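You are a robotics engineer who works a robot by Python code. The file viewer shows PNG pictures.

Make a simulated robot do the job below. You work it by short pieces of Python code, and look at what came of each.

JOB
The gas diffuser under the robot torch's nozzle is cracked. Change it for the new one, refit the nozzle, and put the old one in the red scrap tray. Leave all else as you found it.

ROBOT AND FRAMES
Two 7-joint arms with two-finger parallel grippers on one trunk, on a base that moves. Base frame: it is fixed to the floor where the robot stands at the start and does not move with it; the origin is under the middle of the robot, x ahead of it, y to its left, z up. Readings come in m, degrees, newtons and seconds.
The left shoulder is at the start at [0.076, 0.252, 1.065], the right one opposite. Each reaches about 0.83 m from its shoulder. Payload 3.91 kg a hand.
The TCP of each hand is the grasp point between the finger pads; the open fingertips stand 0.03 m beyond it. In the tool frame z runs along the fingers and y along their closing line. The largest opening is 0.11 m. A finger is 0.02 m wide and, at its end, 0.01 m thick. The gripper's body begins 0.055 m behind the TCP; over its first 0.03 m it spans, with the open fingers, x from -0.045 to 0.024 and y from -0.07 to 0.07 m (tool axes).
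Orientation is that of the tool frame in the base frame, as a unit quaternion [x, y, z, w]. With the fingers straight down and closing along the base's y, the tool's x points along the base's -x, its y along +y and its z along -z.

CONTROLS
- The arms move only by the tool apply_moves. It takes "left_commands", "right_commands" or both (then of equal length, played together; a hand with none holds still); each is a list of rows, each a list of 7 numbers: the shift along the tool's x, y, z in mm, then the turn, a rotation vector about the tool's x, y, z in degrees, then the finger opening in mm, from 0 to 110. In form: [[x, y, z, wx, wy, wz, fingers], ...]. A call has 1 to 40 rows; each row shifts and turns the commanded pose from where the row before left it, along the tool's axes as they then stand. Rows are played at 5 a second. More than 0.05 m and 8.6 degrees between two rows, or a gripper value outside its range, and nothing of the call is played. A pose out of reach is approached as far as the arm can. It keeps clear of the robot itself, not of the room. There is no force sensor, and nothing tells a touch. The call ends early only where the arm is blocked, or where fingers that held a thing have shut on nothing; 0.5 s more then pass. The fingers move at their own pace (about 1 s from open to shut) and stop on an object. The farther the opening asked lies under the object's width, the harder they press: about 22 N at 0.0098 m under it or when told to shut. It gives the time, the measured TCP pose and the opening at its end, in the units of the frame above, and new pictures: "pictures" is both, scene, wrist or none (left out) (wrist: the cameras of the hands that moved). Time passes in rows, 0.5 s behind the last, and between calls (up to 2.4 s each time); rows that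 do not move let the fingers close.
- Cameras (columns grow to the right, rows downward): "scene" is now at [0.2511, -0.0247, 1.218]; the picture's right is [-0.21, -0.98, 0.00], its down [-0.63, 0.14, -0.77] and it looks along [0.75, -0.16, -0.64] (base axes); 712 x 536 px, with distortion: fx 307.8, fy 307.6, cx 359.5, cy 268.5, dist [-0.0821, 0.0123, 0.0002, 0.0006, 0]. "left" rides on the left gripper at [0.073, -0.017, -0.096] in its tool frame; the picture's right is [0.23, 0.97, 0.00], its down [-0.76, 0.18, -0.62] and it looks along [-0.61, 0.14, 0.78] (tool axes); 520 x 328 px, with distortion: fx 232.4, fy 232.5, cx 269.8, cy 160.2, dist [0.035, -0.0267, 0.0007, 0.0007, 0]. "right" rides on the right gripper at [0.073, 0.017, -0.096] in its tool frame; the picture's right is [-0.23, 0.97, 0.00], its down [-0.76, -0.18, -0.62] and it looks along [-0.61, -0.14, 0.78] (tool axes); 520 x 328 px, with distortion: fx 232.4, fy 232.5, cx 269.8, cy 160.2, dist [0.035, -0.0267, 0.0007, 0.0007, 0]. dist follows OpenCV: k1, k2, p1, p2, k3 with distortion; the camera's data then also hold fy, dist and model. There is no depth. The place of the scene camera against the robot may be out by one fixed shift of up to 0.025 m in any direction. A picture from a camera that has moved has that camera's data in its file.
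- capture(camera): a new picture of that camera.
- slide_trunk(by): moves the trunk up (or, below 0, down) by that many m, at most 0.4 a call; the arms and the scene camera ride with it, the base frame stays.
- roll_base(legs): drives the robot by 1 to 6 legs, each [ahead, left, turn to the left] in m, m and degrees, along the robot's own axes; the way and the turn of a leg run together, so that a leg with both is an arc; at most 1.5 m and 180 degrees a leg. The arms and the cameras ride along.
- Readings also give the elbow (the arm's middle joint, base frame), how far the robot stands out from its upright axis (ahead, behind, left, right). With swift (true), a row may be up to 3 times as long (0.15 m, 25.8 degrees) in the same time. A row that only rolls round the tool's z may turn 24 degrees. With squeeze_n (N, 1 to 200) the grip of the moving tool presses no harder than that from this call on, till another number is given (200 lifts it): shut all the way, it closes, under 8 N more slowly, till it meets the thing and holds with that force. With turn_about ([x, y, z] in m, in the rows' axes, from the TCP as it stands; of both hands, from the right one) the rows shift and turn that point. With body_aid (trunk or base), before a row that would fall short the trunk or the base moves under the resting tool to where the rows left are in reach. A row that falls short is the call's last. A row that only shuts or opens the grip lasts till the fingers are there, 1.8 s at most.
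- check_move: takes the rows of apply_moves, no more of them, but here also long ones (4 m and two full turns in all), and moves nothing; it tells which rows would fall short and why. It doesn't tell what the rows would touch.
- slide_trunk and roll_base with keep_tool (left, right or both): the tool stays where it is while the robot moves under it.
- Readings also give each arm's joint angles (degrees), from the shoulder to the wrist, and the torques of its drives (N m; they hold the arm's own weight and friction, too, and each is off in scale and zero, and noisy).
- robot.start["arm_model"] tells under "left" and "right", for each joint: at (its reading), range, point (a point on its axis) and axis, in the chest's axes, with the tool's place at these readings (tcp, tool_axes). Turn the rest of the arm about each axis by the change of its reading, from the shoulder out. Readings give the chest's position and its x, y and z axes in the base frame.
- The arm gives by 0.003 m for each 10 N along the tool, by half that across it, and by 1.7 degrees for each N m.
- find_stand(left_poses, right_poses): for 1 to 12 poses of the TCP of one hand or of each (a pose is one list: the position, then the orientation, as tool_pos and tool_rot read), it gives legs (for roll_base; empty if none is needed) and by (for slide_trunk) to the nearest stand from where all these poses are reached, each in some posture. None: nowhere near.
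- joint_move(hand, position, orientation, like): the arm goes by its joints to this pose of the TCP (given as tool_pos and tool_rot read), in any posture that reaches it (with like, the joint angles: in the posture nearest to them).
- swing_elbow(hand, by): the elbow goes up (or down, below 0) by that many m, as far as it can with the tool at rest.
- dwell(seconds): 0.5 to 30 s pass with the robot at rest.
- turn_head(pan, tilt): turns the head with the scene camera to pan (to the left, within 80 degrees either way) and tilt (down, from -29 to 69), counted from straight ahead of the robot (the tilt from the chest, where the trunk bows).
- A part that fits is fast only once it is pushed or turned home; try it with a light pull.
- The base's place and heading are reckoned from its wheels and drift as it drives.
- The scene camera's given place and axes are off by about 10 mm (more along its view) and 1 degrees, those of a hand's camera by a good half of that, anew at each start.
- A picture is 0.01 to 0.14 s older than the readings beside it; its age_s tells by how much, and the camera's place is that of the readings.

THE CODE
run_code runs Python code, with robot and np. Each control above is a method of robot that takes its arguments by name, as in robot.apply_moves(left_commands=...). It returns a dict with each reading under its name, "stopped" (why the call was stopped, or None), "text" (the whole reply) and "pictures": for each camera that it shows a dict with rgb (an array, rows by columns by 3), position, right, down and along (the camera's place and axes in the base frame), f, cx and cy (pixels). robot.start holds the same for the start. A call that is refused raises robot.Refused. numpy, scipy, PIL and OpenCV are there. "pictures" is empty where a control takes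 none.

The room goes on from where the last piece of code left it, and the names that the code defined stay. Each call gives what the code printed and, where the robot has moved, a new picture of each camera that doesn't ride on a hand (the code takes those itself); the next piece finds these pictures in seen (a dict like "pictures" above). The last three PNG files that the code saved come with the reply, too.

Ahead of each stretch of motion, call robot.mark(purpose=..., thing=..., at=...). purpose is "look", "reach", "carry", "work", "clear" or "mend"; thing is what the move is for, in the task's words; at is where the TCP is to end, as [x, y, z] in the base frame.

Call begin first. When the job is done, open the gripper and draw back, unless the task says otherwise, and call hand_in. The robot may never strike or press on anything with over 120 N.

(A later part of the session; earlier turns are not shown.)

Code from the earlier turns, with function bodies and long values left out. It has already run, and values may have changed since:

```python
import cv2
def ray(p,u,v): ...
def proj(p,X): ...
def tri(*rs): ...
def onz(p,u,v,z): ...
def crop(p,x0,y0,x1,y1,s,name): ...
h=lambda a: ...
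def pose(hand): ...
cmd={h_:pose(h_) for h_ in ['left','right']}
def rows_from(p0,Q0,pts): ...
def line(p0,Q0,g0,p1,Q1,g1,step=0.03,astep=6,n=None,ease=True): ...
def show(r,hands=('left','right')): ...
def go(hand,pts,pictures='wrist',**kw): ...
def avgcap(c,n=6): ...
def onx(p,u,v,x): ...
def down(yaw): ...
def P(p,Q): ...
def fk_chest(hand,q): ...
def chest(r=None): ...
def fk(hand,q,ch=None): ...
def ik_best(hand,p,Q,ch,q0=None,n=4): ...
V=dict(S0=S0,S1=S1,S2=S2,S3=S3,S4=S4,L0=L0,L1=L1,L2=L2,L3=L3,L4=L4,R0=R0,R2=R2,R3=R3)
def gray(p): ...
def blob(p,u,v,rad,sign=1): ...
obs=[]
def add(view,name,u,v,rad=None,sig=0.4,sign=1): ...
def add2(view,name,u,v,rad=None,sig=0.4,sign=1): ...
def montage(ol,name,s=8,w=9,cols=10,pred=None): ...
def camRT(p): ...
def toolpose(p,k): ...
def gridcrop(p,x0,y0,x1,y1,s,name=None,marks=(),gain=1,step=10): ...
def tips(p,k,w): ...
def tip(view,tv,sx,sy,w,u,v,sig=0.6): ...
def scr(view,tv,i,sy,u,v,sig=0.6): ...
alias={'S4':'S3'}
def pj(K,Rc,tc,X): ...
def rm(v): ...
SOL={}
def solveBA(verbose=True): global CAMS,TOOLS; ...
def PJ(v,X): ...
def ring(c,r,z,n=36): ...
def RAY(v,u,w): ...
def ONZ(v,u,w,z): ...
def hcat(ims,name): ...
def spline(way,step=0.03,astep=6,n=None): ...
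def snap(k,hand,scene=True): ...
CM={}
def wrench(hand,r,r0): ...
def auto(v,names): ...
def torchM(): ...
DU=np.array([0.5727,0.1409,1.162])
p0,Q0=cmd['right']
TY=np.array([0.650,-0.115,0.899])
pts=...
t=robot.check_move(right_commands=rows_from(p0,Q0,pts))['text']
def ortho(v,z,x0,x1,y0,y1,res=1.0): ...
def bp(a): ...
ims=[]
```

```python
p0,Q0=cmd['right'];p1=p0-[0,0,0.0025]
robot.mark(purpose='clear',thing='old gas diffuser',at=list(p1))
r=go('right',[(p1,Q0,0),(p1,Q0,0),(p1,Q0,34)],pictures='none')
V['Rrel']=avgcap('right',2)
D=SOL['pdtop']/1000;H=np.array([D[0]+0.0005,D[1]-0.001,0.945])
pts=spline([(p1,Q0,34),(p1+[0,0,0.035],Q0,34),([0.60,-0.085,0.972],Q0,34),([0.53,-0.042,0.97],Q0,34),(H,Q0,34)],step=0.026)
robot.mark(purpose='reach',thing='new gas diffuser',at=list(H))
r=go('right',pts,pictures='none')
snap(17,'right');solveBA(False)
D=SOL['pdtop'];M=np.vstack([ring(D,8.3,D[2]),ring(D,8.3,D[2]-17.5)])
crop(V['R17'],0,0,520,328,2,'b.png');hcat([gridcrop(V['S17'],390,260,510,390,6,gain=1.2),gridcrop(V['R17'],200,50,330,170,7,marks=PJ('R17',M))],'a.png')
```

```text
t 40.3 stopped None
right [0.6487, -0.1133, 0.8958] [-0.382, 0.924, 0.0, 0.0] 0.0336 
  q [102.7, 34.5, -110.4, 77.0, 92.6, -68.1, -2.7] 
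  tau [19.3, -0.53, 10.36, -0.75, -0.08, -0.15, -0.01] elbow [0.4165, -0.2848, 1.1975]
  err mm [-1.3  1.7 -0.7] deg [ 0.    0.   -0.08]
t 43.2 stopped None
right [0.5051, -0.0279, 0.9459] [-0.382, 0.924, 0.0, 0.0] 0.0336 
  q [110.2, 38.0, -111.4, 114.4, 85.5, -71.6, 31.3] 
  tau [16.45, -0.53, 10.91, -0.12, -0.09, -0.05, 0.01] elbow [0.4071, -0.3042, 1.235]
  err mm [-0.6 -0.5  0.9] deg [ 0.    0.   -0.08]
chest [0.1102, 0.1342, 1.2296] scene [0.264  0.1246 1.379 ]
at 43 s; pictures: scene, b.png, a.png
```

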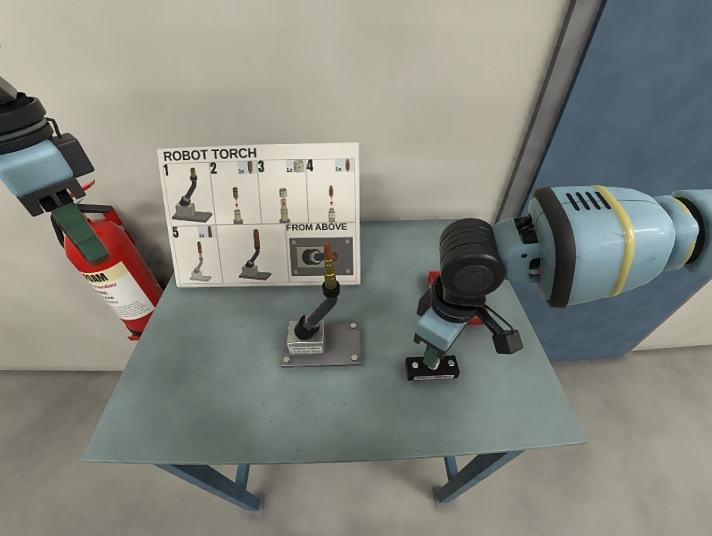

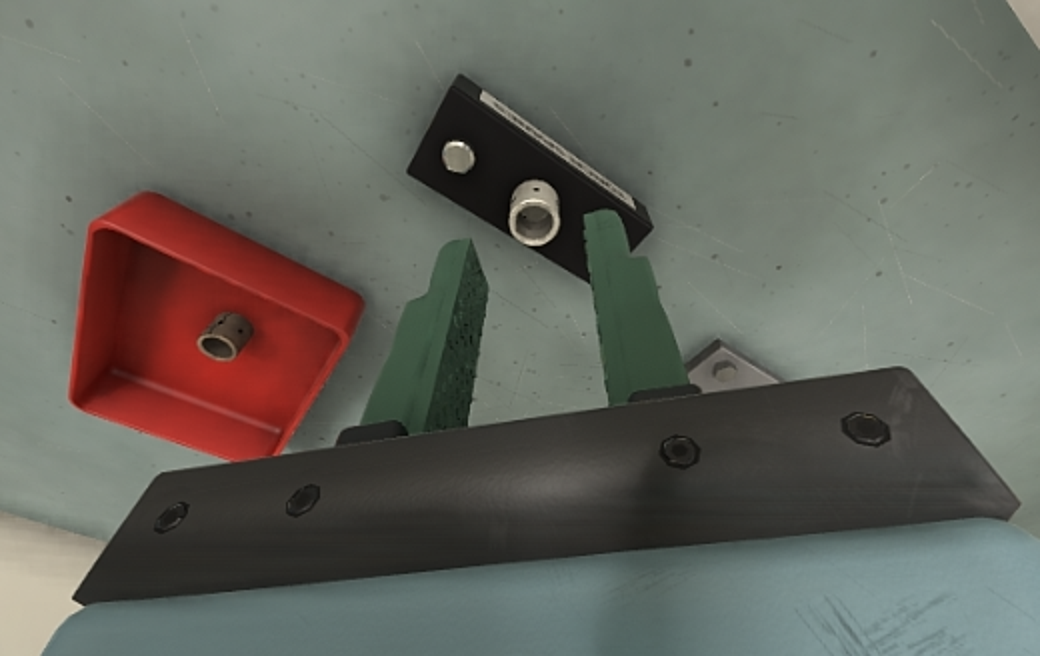

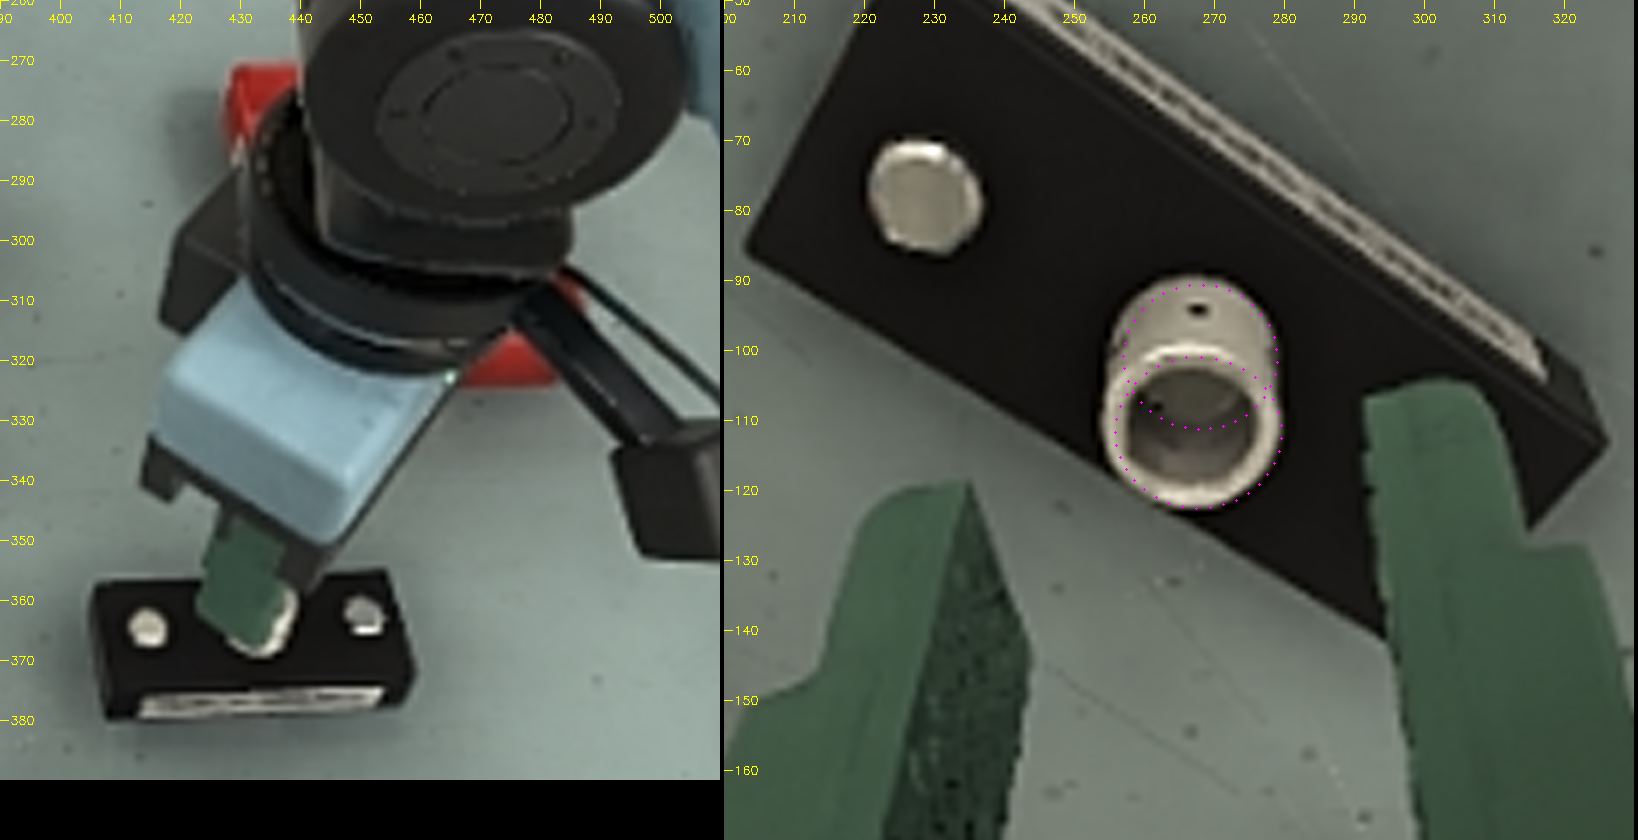

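```python
add('R17','dtop',266.7,110.9,sig=.3);add('R17','BR',228.7,78.2)
# bench specks as further tie points
def addspeck(name,xy,vs):
    for v in vs:
        X=np.array([xy[0],xy[1],860.]);u,w=PJ(v,X)[0]
        if not(6<u<V[v]['rgb'].shape[1]-6 and 6<w<V[v]['rgb'].shape[0]-6): continue
        g=gray(V[v]);b=cv2.GaussianBlur(g,(0,0),0.9)-cv2.GaussianBlur(g,(0,0),3)
        xs=np.arange(-2,2.01,0.1);Xg,Yg=np.meshgrid(xs,xs);t=cv2.remap(b,(Xg+u).astype(np.float32),(Yg+w).astype(np.float32),cv2.INTER_CUBIC)
        i=np.unravel_index(t.argmin(),t.shape)
        if t.min()<-1.5 and max(abs(Xg[i]),abs(Yg[i]))<1.8: add(v,name,u+Xg[i],w+Yg[i]);print(name,v,round(Xg[i],1),round(Yg[i],1),end=' | ')
addspeck('k1',(644,-17),['R16','R3','R10','S3','R11','R12']);addspeck('k2',(598.3,-39),['R16','R3','R10','S3']);addspeck('k3',(721.5,-238.7),['R16','R3','R10','S3'])
for i,(u,v) in enumerate([(688,63),(873,53),(878,273),(778,268),(125,63)]): addspeck('k%d'%(i+4),ONZ('R17',h(u),h(v),860)[:2],['R17','S3','S1','R2','L0'])
solveBA(False);print()
R,t=TOOLS['R17'];D=SOL['pdtop'];print(D,t,R.T@(D-t),[SOL[k][2].round(1) for k in SOL if k.startswith('pk')])
p0,Q0=cmd['right'];off=t/1000-p0;print(off*1000)
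G=np.array([D[0]/1000-off[0],D[1]/1000-off[1],D[2]/1000+0.0168])
robot.mark(purpose='reach',thing='new gas diffuser',at=list(G))
r=go('right',line(p0,Q0,34,G,Q0,30,n=5),pictures='none');rfreeR=r
snap(18,'right');solveBA(False)
def PT(v,Xt):
    R,t=TOOLS[v];return PJ(v,np.atleast_2d(Xt)@R.T+t)
Mt=np.vstack([ring([0,0],8.5,16.5),ring([0,0],8.5,34)])
hcat([gridcrop(V['R18'],230,90,305,170,10,marks=PT('R18',Mt)),gridcrop(V['R15'],230,90,305,170,10,marks=PT('R18',Mt),gain=1.3)],'a.png')
```

```text
k1 R16 0.0 -0.2 | k1 R3 -0.1 0.0 | k1 R10 0.0 0.2 | k1 S3 -0.2 -0.1 | k1 R11 0.4 1.0 | k1 R12 0.7 1.0 | k2 R16 0.3 -0.2 | k2 R3 -0.1 0.0 | k2 R10 0.2 0.3 | k2 S3 -0.2 0.2 | k3 R16 -0.1 -0.2 | k3 R3 -0.7 0.2 | k3 R10 0.0 0.7 | k3 S3 0.4 -0.4 | k4 R17 -0.2 -0.4 | k4 S3 -0.8 0.5 | k4 S1 -1.1 0.1 | k4 L0 0.9 0.1 | k5 R17 0.1 0.1 | k5 S3 -1.4 0.6 | k5 S1 -1.8 -0.1 | k5 L0 1.5 -0.1 | k6 R17 0.2 0.2 | k6 S3 -1.7 0.2 | k7 R17 0.1 -0.4 | k7 S3 -1.3 0.2 | k7 S1 -1.6 -0.1 | k7 L0 1.4 -0.2 | k8 R17 -0.2 0.0 | k8 S1 0.1 -0.1 | k8 R2 -0.9 0.9 | k8 L0 1.5 0.6 | 
[505.10785815 -26.67698959 894.55076331] [505.04076649 -26.76232452 945.37858638] [-0.15433722  0.02014431 50.82770067] [np.float64(859.1), np.float64(859.3), np.float64(858.1), np.float64(858.5), np.float64(858.4), np.float64(858.5), np.float64(858.1), np.float64(857.3)]
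[-0.63813934  0.59933478  0.37858638]
t 44.5 stopped None
right [0.5056, -0.027, 0.9117] [-0.382, 0.924, 0.0, 0.0] 0.0306 
  q [106.3, 37.2, -112.9, 112.3, 81.5, -69.1, 31.4] 
  tau [15.95, -0.58, 10.46, 0.43, -0.17, -0.06, 0.01] elbow [0.4096, -0.2983, 1.2162]
  err mm [-0.1  0.3  0.3] deg [ 0.    0.   -0.08]
chest [0.1103, 0.1341, 1.2296] scene [0.264  0.1245 1.379 ]
at 45 s; pictures: scene, a.png
```

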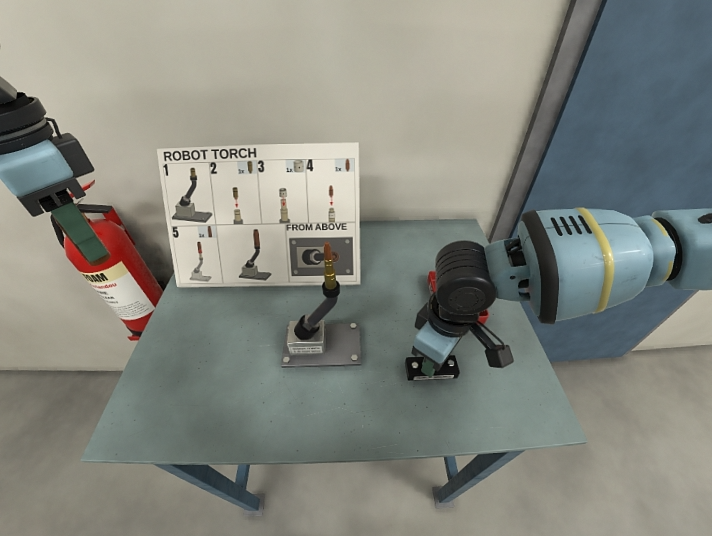

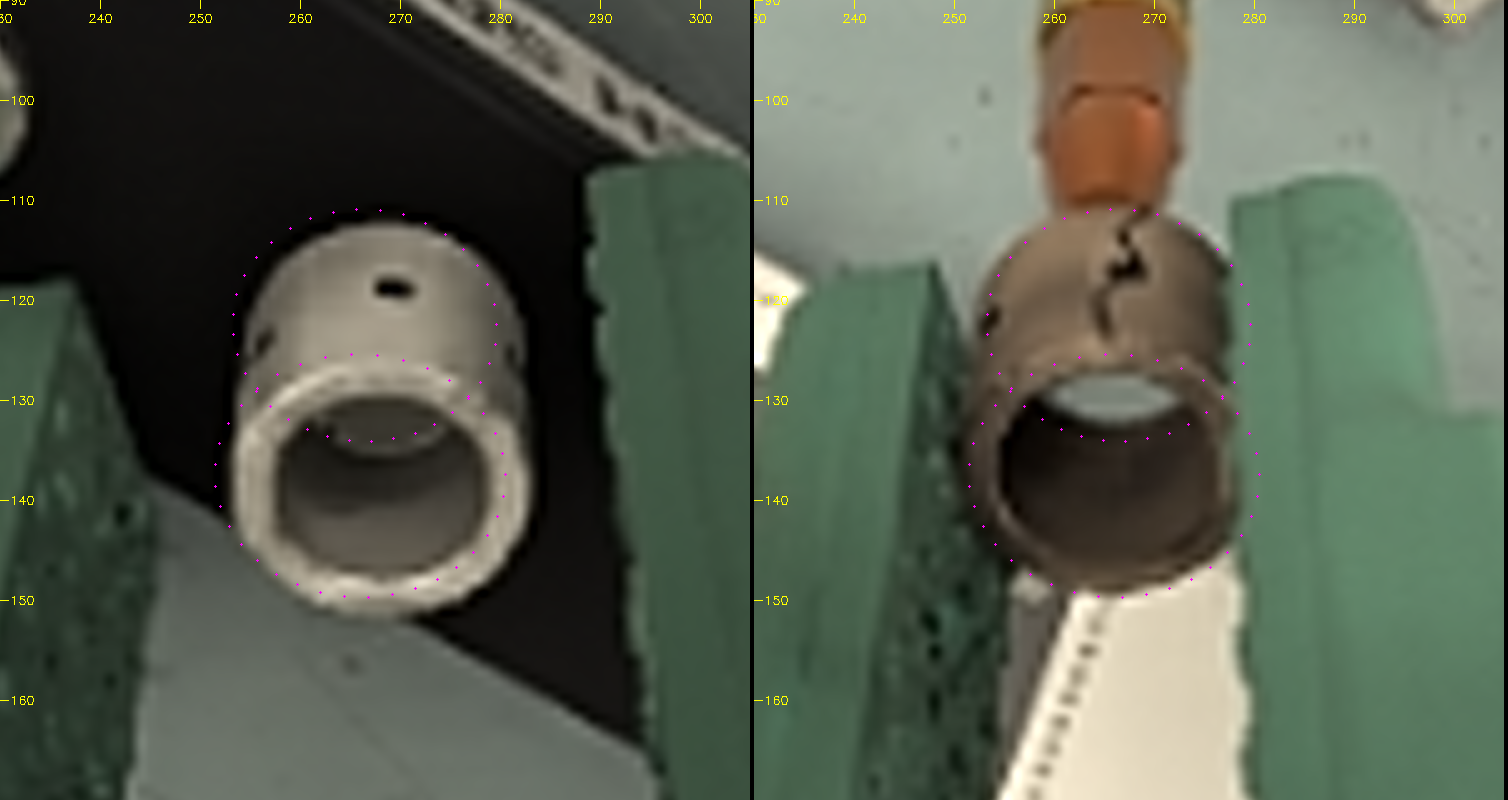

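```python
p0,Q0=cmd['right'];G=p0+[0.0001,0.0018,0]
robot.mark(purpose='reach',thing='new gas diffuser',at=list(G))
r=go('right',[(G,Q0,26),(G,Q0,0)],pictures='none',squeeze_n=16);print(wrench('right',r,rfreeR))
snap(19,'right',False)
if 0.012<r['right_grip_width']<0.019:
    robot.mark(purpose='carry',thing='new gas diffuser',at=list(G+[0,0,0.03]))
    r=go('right',line(G,Q0,0,G+[0,0,0.03],Q0,0,n=5),pictures='none');print(wrench('right',r,rfreeR))
snap(20,'right',False)
hcat([gridcrop(V[k],235,85,300,165,8,marks=PT('R18',Mt)) for k in ['R19','R20','R15']],'a.png')
```

```text
t 45.9 stopped None
right [0.5045, -0.0239, 0.9131] [-0.382, 0.924, 0.0, -0.001] 0.0169 
  q [106.2, 36.9, -112.8, 112.3, 81.5, -69.2, 31.7] 
  tau [15.88, -0.12, 10.57, 0.1, 0.0, -0.12, -0.04] elbow [0.4135, -0.295, 1.2139]
  err mm [-1.3  1.6  1.7] deg [-0.04  0.11 -0.08]
[-0.6 -0.3  0.6]
chest [0.1102, 0.1341, 1.2296] scene 
t 47.4 stopped None
right [0.5068, -0.0257, 0.9431] [-0.382, 0.924, 0.0, 0.0] 0.0169 
  q [109.7, 37.7, -111.7, 114.1, 85.0, -71.3, 31.4] 
  tau [15.78, -0.9, 10.67, -0.48, -0.01, -0.12, -0.06] elbow [0.4064, -0.2992, 1.2308]
  err mm [ 1.  -0.2  1.7] deg [ 0.    0.   -0.08]
[-0.3 -0.2  0.5]
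chest [0.1099, 0.1341, 1.2301] scene
at 47 s; pictures: scene, a.png
```

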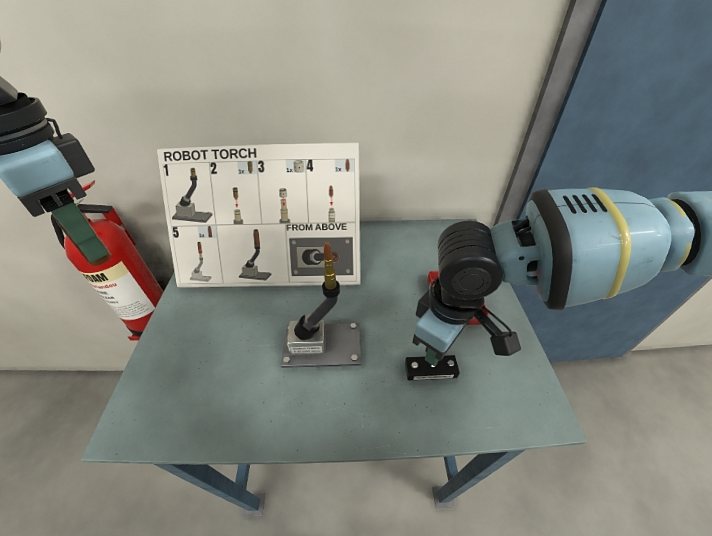

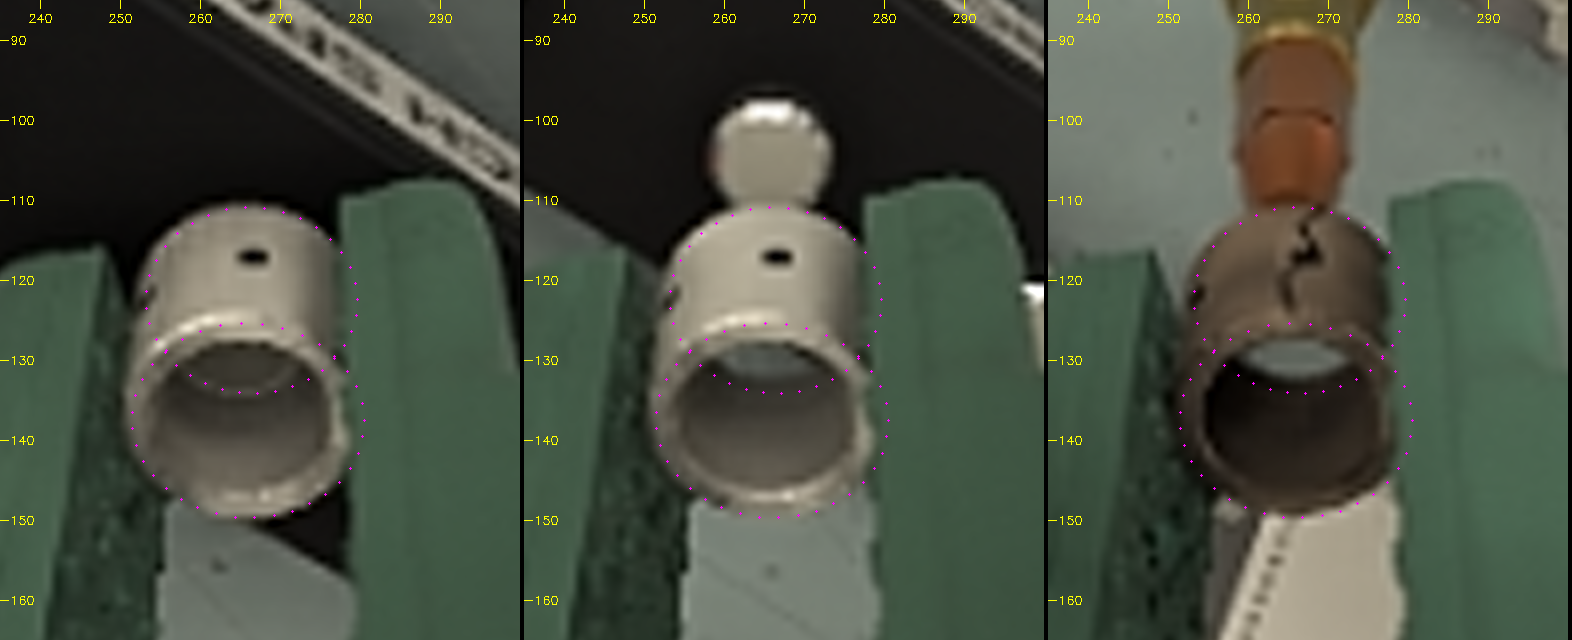

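```python
p0,Q0=cmd['right']
pts=spline([(p0,Q0,0),([0.515,-0.015,1.06],Q0,0),([0.54,0.04,1.165],Q0,0),([0.567,0.12,1.18],Q0,0),(DU,Q0,0)],step=0.034)
t=robot.check_move(right_commands=rows_from(p0,Q0,pts))['text'];print(t,len(pts))
if 'every row' in t:
    robot.mark(purpose='carry',thing='new gas diffuser',at=list(DU))
    r=go('right',pts,pictures='none');rfreeR=r
snap(21,'right')
hcat([gridcrop(V['S21'],305,200,350,300,8,gain=1.3),gridcrop(V['S15'],305,200,350,300,8,gain=1.3)]+[gridcrop(V[k],240,50,295,155,8,gain=1.3) for k in ['R21','R15']],'a.png')
crop(V['R21'],0,0,520,328,2,'b.png')
```

```text
every row is in reach 15
t 50.8 stopped None
right [0.5715, 0.1416, 1.1617] [-0.382, 0.924, 0.0, -0.001] 0.0169 
  q [126.3, 8.4, -96.4, 79.7, 110.6, -90.7, 25.2] 
  tau [18.18, 1.17, 10.59, -2.05, -0.2, 0.04, -0.01] elbow [0.4393, -0.1361, 1.3392]
  err mm [-1.2  0.7 -0.3] deg [-0.04  0.11 -0.08]
chest [0.1103, 0.1342, 1.2297] scene [0.264  0.1245 1.3791]
at 51 s; pictures: scene, a.png, b.png
```

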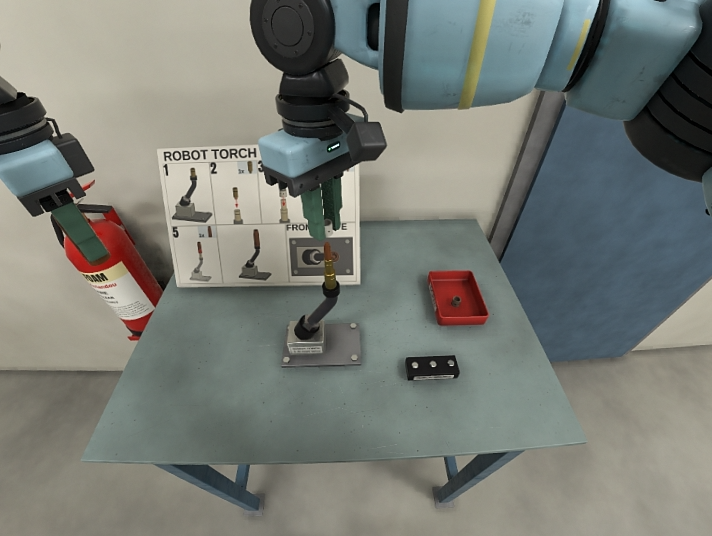

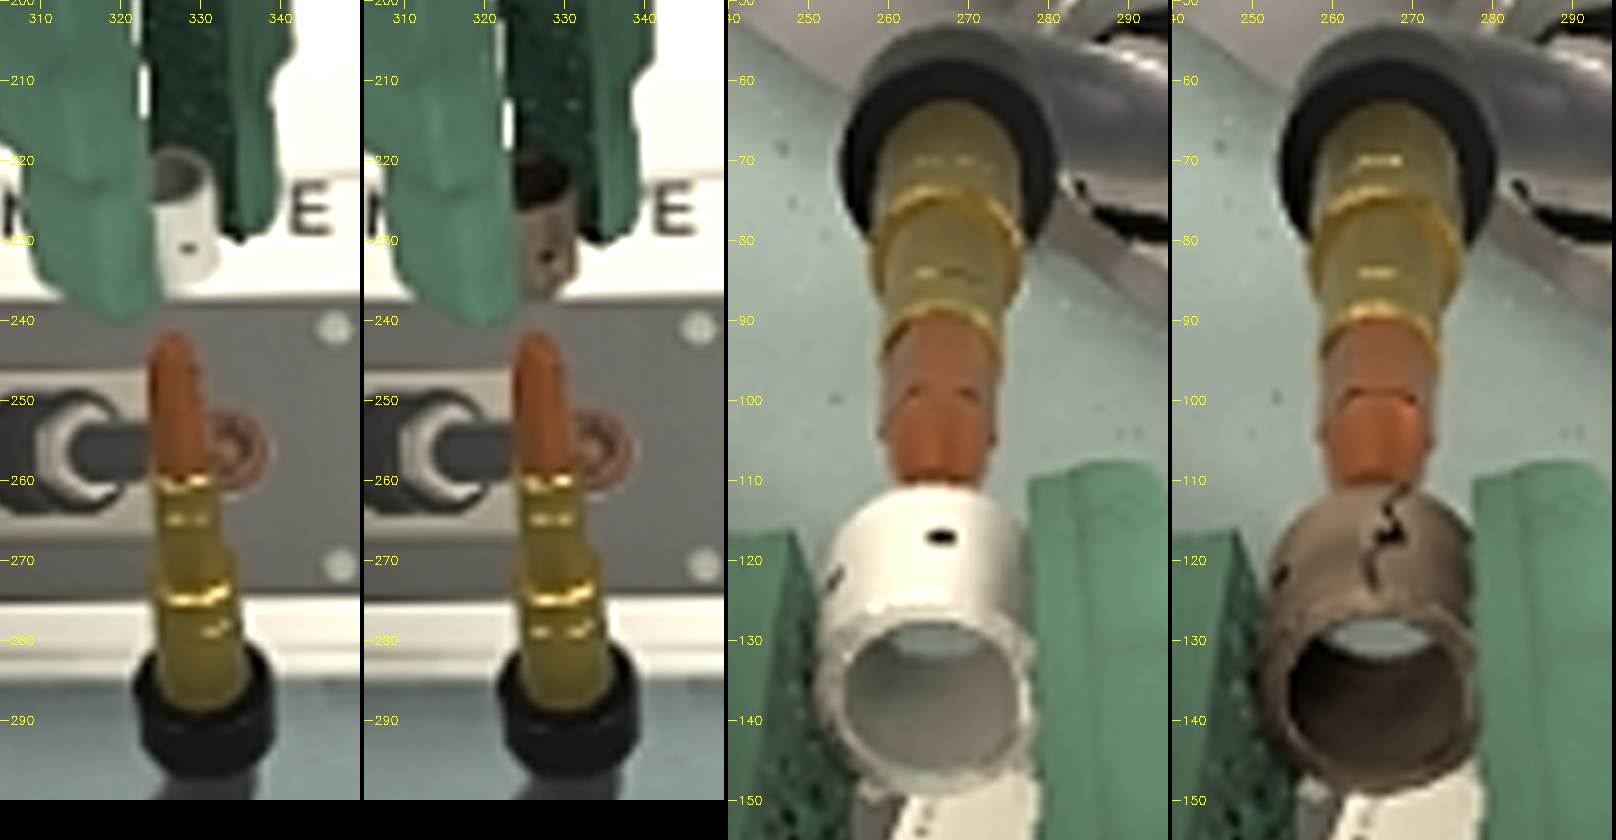

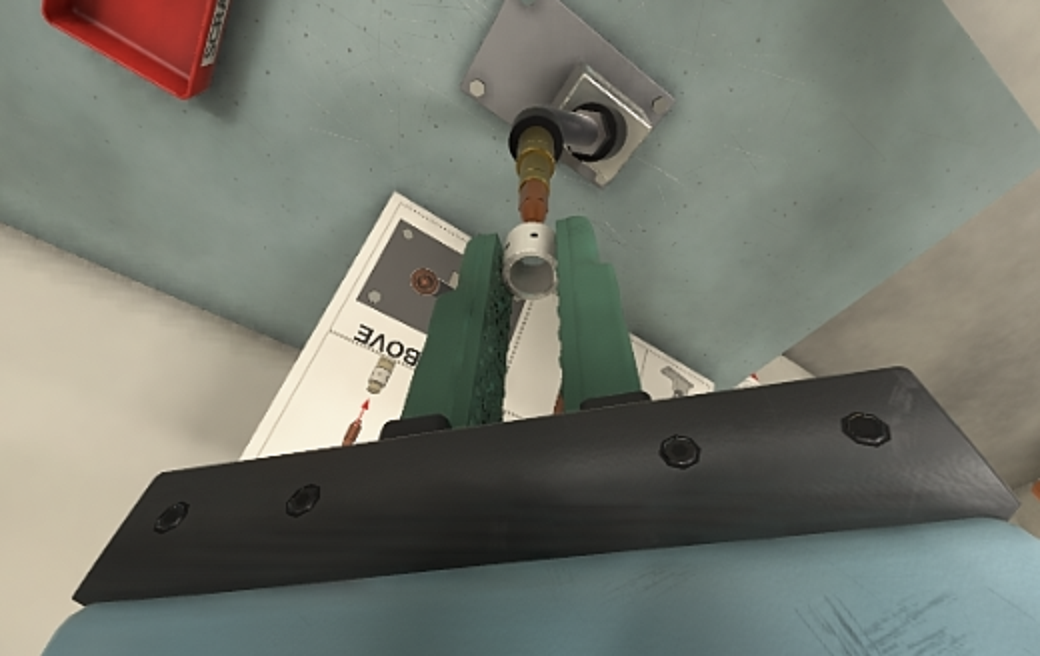

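```python
p0,Q0=cmd['right'];T=np.array([DU[0],DU[1],1.121])
robot.mark(purpose='carry',thing='new gas diffuser',at=list(T))
r=go('right',line(p0,Q0,0,T,Q0,0,n=8),pictures='none');print(wrench('right',r,rfreeR))
snap(22,'right');solveBA(False)
for k in ['R13','R14','R15','R21','R22']: auto(k,['FR','sTR','sBR'])
add('R13','ntop',264.6,180.8);add('R14','ntop',265.6,159.6)
u,v=PJ('R22',SOL['pntop'])[0]
g=cv2.GaussianBlur(gray(V['R22']),(0,0),0.6);sub=g[int(v)-1:int(v)+3,int(u)-1:int(u)+3];i=np.unravel_index(sub.argmin(),sub.shape)
add('R22','ntop',int(u)-1+i[1],int(v)-1+i[0],1.4,sign=-1);print(obs[-1])
solveBA(False);N=SOL['pntop']
for k in ['R12','R13','R14','R15','R21','R22']:
    R,t=TOOLS[k];print(k,t.round(1),(t-CM[k][0]*1000).round(1),'axis in tool',(R.T@(np.array([N[0],N[1],t[2]-30])-t)).round(2))
hcat([gridcrop(V['S22'],305,200,350,300,8,gain=1.3)]+[gridcrop(V[k],240,65,295,170,8,gain=1.2,marks=PJ(k,N)) for k in ['R22','R14']],'a.png')
```

```text
t 52.9 stopped None
right [0.5716, 0.1416, 1.1221] [-0.382, 0.924, 0.0, 0.0] 0.0169 
  q [123.2, 8.9, -98.9, 82.5, 107.9, -86.5, 26.4] 
  tau [17.96, 0.76, 10.39, -2.01, 0.26, -0.44, -0.04] elbow [0.4491, -0.1404, 1.3217]
  err mm [-1.1  0.7  1.1] deg [ 0.    0.   -0.08]
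[-2.8 -1.6  0.4]
chest [0.1099, 0.1342, 1.2299] scene [0.2636 0.1246 1.3793]
('R22', 'ntop', 265.4885732521163, 145.65350248577957, 0.4)
R12 [ 572.9  141.8 1092.1] [-0.   1.2 -0.9] axis in tool [ 0.52 -0.37 30.  ]
R13 [ 572.5  141.1 1091.8] [-0.6  1.  -0.2] axis in tool [-0.08 -0.06 30.  ]
R14 [ 573.   141.2 1107. ] [-0.1  1.1 -1. ] axis in tool [ 0.39  0.22 30.  ]
R15 [ 571.2  141.6 1161.3] [-1.5  0.7 -0.7] axis in tool [-0.66 -1.38 30.  ]
R21 [ 572.1  141.2 1161.9] [-0.6  0.3 -0.1] axis in tool [-0.37 -0.44 30.  ]
R22 [ 571.9  140.9 1121. ] [-0.8  0.   0. ] axis in tool [-0.63 -0.35 30.  ]
at 53 s; pictures: scene, a.png
```

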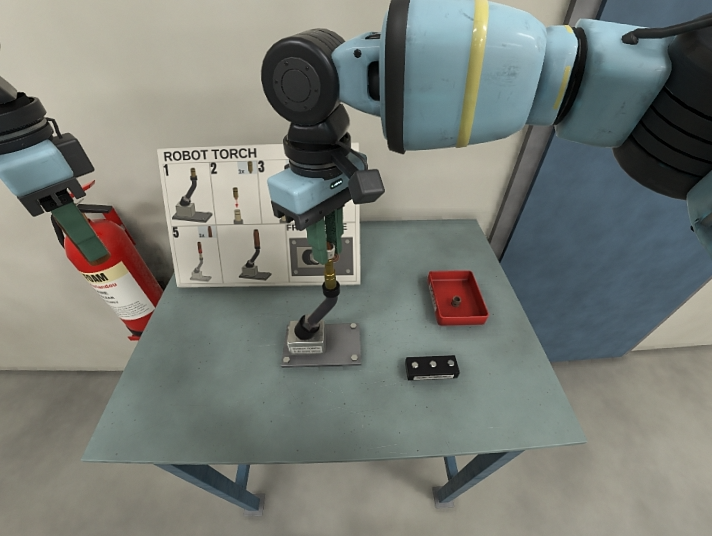

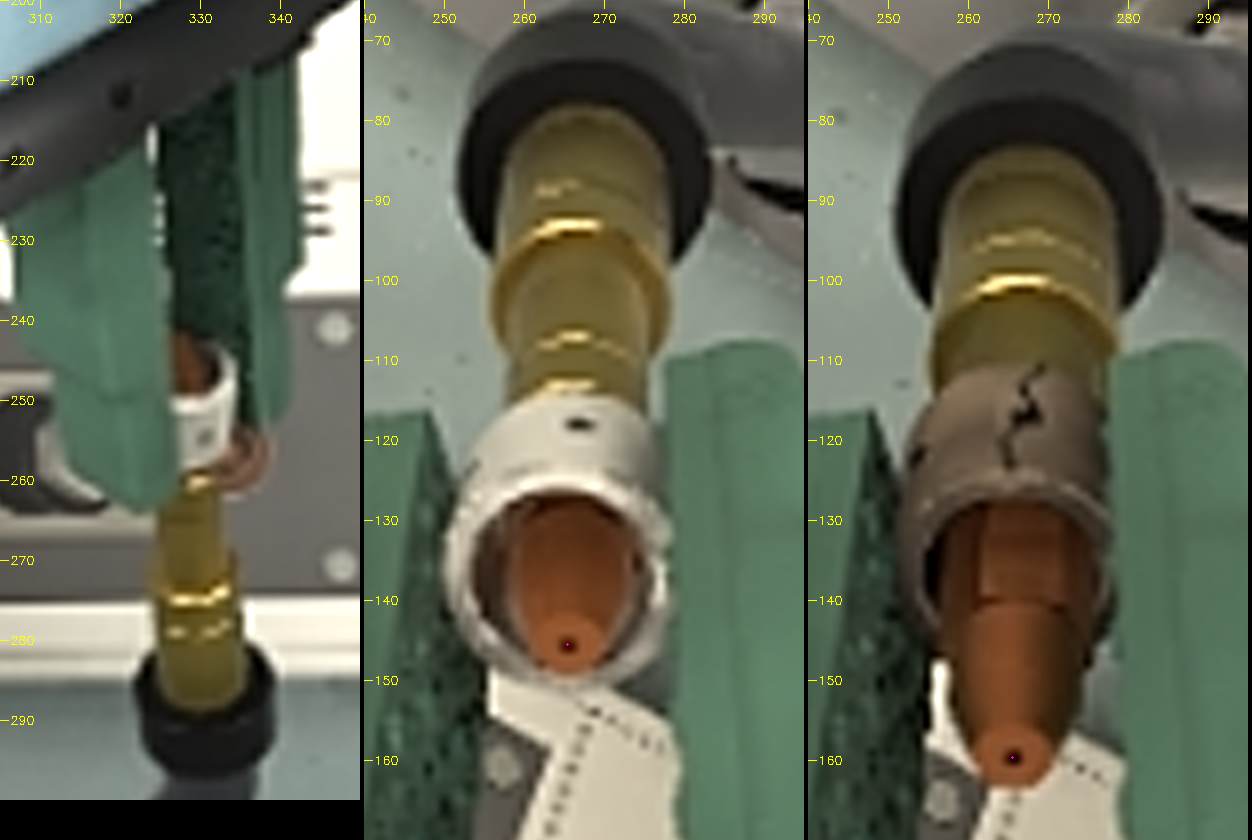

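```python
Rn,tn=TOOLS['R22'];Rc,tc=CAMS['R22'];RCT=Rn.T@Rc;tCT=Rn.T@(tc-tn)
def PTR(X): return pj(V['R22'],RCT,tCT,X)
def dmodel(x,y,z,tilt,ro=8.5,ri=6.5,L=18):
    pts=np.vstack([ring([0,0],ro,-L/2),ring([0,0],ri,-L/2),ring([0,0],ro,L/2)[np.r_[0:9,28:36]],[[ro,0.6,1.5]]])
    return pts@rm([0,tilt,0]).T+[x,y,z]
hcat([gridcrop(V['R21'],245,105,285,155,16,marks=PTR(dmodel(0.3,-0.5,25,0))),gridcrop(V['R22'],245,105,285,155,16,marks=PTR(dmodel(-0.2,-0.5,24.5,-10)))],'a.png')
hcat([gridcrop(V['S21'],315,212,345,245,20,marks=PJ('S3',dmodel(0.3,-0.5,25,0)@TOOLS['R21'][0].T+TOOLS['R21'][1])),gridcrop(V['S22'],315,236,345,269,20,marks=PJ('S3',dmodel(-0.2,-0.5,24.5,-10)@Rn.T+tn))],'b.png')
for v_ in [157,138,128.5,110.5]:
    o,d=RAY('R12',265,v_);n=TOOLS['R12'][0][:,0]
    print([round(float((o+d*((N-o)@n+r_)/(d@n))[2]),1) for r_ in (5,6,8)])
```

```text
[1101.1, 1102.4, 1105.1]
[1084.4, 1086.0, 1089.1]
[1074.5, 1076.2, 1079.7]
[1052.1, 1054.1, 1058.2]
at 53 s; pictures: a.png, b.png
```

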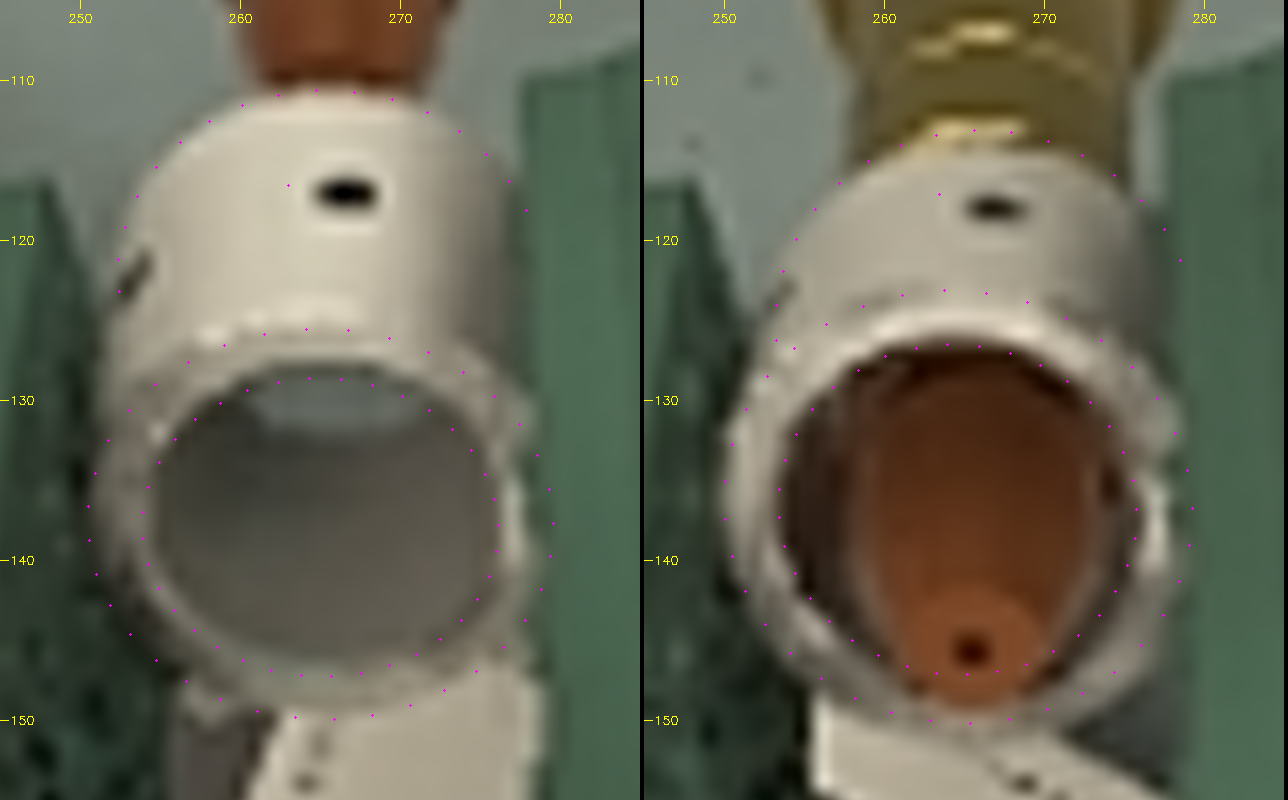

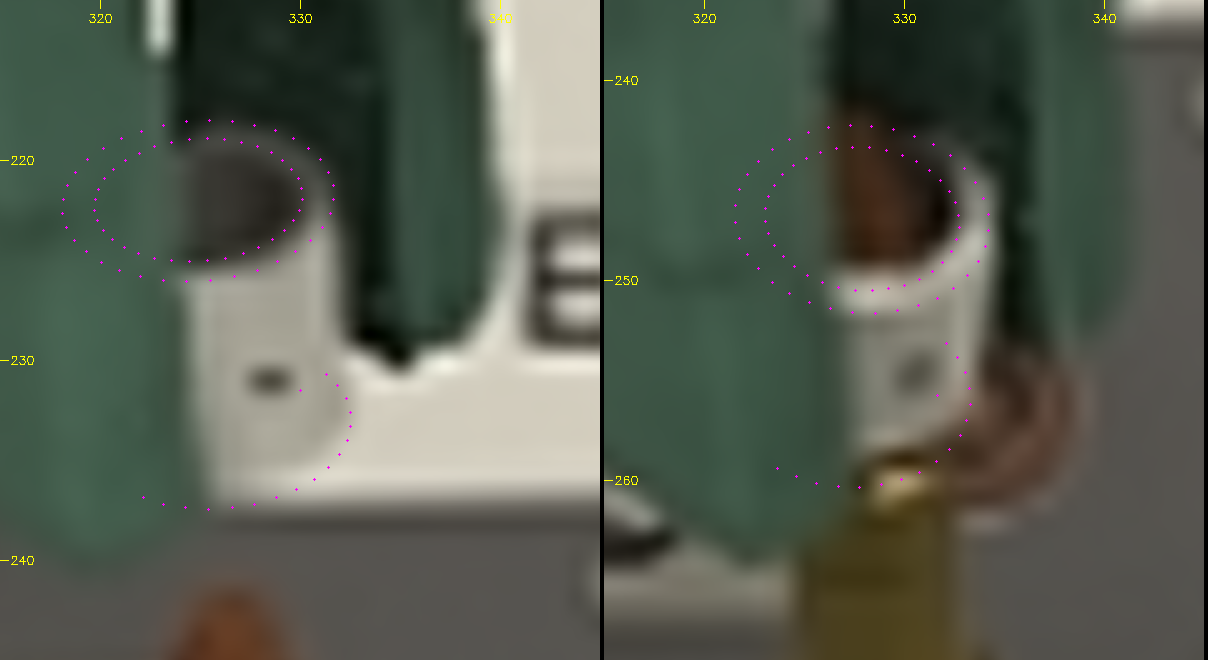

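```python
def tipfix(k):
    solveBA(False);auto(k,['FR','sTR','sBR'])
    u,v=PJ(k,SOL['pntop'])[0]
    g=gray(V[k]);g=cv2.GaussianBlur(g,(0,0),0.6)-cv2.GaussianBlur(g,(0,0),1.5);sub=g[int(v)-2:int(v)+4,int(u)-2:int(u)+4];i=np.unravel_index(sub.argmin(),sub.shape)
    add(k,'ntop',int(u)-2+i[1],int(v)-2+i[0],1.4,sign=-1);solveBA(False);N=SOL['pntop']
    R,t=TOOLS[k];print(k,t.round(1),(t-CM[k][0]*1000).round(1),'axis in tool',(R.T@(np.array([N[0],N[1],t[2]-30])-t)).round(2))
p0,Q0=cmd['right'];T=p0+[0.0004,0.0006,-0.006]
robot.mark(purpose='work',thing='new gas diffuser',at=list(T))
r=go('right',[(np.array([T[0],T[1],p0[2]-dz]),Q0,0) for dz in (0.0008,0.002,0.0033,0.0046,0.006)],pictures='none');print(wrench('right',r,rfreeR))
snap(23,'right');tipfix('R23')
hcat([gridcrop(V['S23'],315,236,345,280,16,gain=1.2)]+[gridcrop(V[k],245,100,285,165,12,gain=1.1,marks=PJ(k,SOL['pntop'])) for k in ['R23','R22']],'a.png')
```

```text
t 54.0 stopped None
right [0.5729, 0.1415, 1.1161] [-0.382, 0.924, 0.0, 0.0] 0.0169 
  q [122.7, 8.7, -99.1, 82.3, 107.6, -86.2, 26.5] 
  tau [17.77, 0.45, 10.39, -1.93, 0.01, 0.06, -0.02] elbow [0.4472, -0.1415, 1.3171]
  err mm [-0.2  0.   1.1] deg [ 0.    0.   -0.08]
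[-0.9  0.4 -0.9]
chest [0.1099, 0.134, 1.23] scene [0.2636 0.1243 1.3794]
R23 [ 572.4  141.7 1116. ] [-0.7  0.2  1. ] axis in tool [ 0.2  -0.52 30.  ]
at 54 s; pictures: scene, a.png
```

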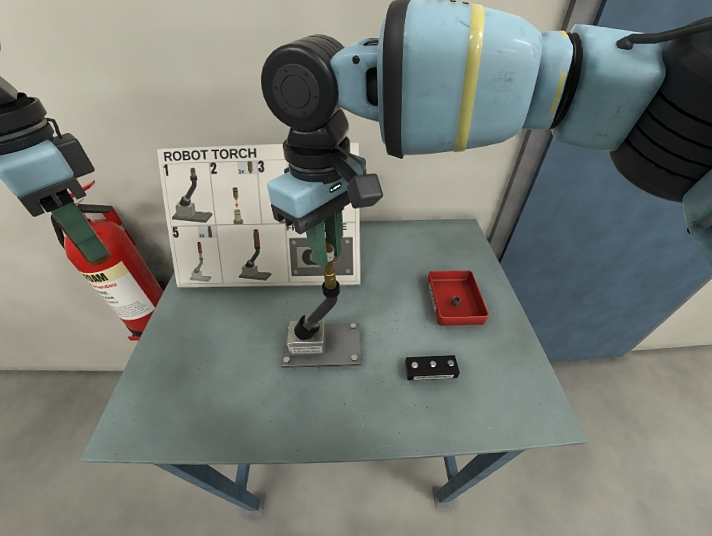

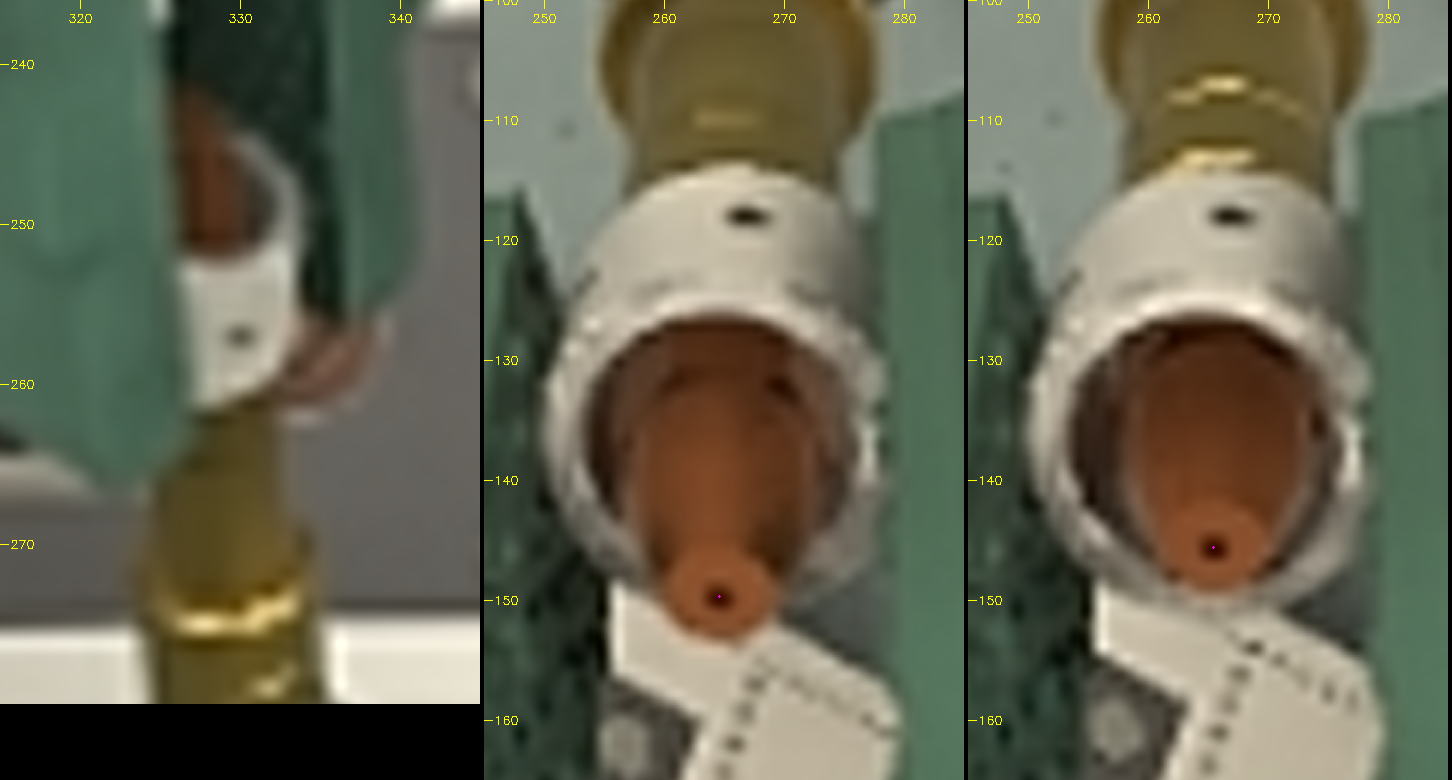

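```python
p0,Q0=cmd['right'];T=p0+[0,0,-0.011]
robot.mark(purpose='work',thing='new gas diffuser',at=list(T))
r=go('right',line(p0,Q0,0,T,Q0,0,n=7,ease=False),pictures='none');print(wrench('right',r,rfreeR))
snap(24,'right');tipfix('R24')
hcat([gridcrop(V['S24'],315,236,345,280,16,gain=1.2)]+[gridcrop(V[k],245,95,285,175,11,gain=1.1,marks=PJ(k,SOL['pntop'])) for k in ['R24','R14']],'a.png')
```

```text
t 55.6 stopped None
right [0.5731, 0.1422, 1.1103] [-0.383, 0.924, 0.001, 0.003] 0.0171 
  q [122.1, 8.8, -99.2, 82.7, 106.8, -85.6, 26.8] 
  tau [12.0, -0.57, 5.35, -0.73, 0.31, -0.43, -0.04] elbow [0.4472, -0.1403, 1.3147]
  err mm [0.  0.7 6.3] deg [ 0.24 -0.27  0.03]
[ -2.9  -1.6 -14.4]
chest [0.1085, 0.1351, 1.2297] scene [0.2632 0.1246 1.3795]
R24 [ 572.7  142.5 1110.5] [-0.4  1.   6.5] axis in tool [ 1.17 -0.82 30.  ]
at 56 s; pictures: scene, a.png
```

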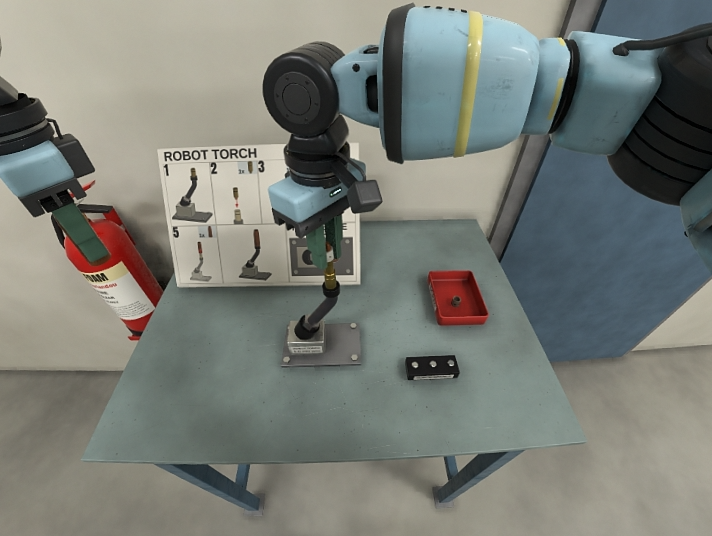

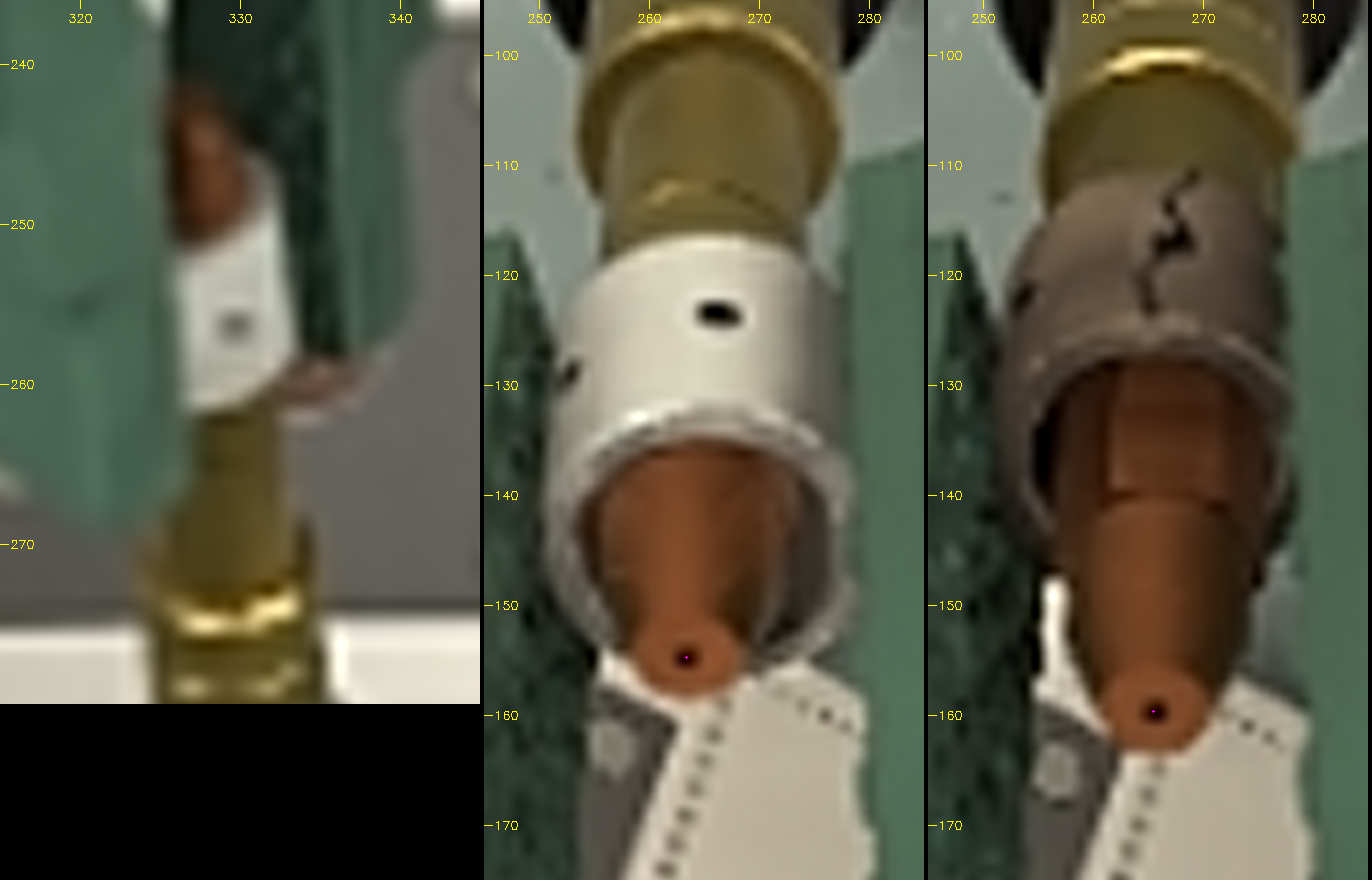

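```python
def holefit(kr,ks,ur,us):
    a=blob(V[kr],*ur,1.5,-1);b=blob(V[ks],*us,1.1,-1)
    X,e=tri(RAY(kr,*a),RAY(ks,*b));R,t=TOOLS[kr];N=SOL['pntop']
    print(kr,np.round(a,2),np.round(b,2),'hole world',X.round(2),e,'tool',(R.T@(X-t)).round(2),'rel axis',(R.T@(X-[N[0],N[1],X[2]])).round(2))
for k in ['S21','S22','S23','S24','S14','S15']:
    alias.pop(k,None);CAMS[k]=CAMS['S3'];auto(k,['NR','NL','FR','BL','BR','sTR','sBR'])
solveBA(False)
holefit('R14','S14',(267.3,116.3),(331,262.3))
holefit('R15','S15',(267.3,116.3),(327.8,232))
holefit('R21','S21',(266.5,117),(328.4,231))
holefit('R22','S22',(266.8,118),(330.6,254.7))
holefit('R23','S23',(266.8,118),(330,257))
holefit('R24','S24',(266.2,123.4),(329.7,256.2))
k='R24';R,t=TOOLS[k];N=SOL['pntop'];print(t,(R.T@(np.array([N[0],N[1],t[2]-27])-t)).round(2))
m=dmodel(0.3,-0.5,18.5,2)
hcat([gridcrop(V['R24'],245,108,285,162,14,marks=PTR(m)),gridcrop(V['S24'],315,236,345,272,20,marks=PJ('S24',m@R.T+t))],'a.png')
```

```text
R14 [267.34 117.01] [331.09 262.26] hole world [ 564.4   136.86 1083.2 ] [0.191, 0.191] tool [ 9.2   2.98 23.77] rel axis [ 8.82  2.77 -0.01]
R15 [267.38 116.93] [327.87 231.95] hole world [ 562.57  137.25 1137.28] [0.1422, 0.1422] tool [ 9.15  2.97 24.07] rel axis [9.83 4.35 0.  ]
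R21 [266.68 117.11] [328.51 231.05] hole world [ 563.73  136.47 1137.83] [0.0875, 0.0875] tool [ 9.19  2.53 24.05] rel axis [9.57 2.96 0.02]
R22 [266.98 118.04] [330.54 254.72] hole world [ 563.58  136.46 1098.  ] [0.1371, 0.1371] tool [ 9.05  2.71 23.03] rel axis [9.68 3.07 0.  ]
R23 [267.   118.05] [330.02 257.03] hole world [ 563.81  137.13 1093.65] [0.2647, 0.2647] tool [ 9.26  2.85 22.37] rel axis [9.05 3.38 0.01]
R24 [266.33 123.55] [329.71 256.43] hole world [ 564.63  137.85 1093.87] [0.2102, 0.2102] tool [ 9.07  2.46 16.63] rel axis [ 7.96  3.3  -0.04]
[ 572.71200059  142.48653413 1110.54919232] [ 1.15 -0.83 27.  ]
at 56 s; pictures: a.png
```

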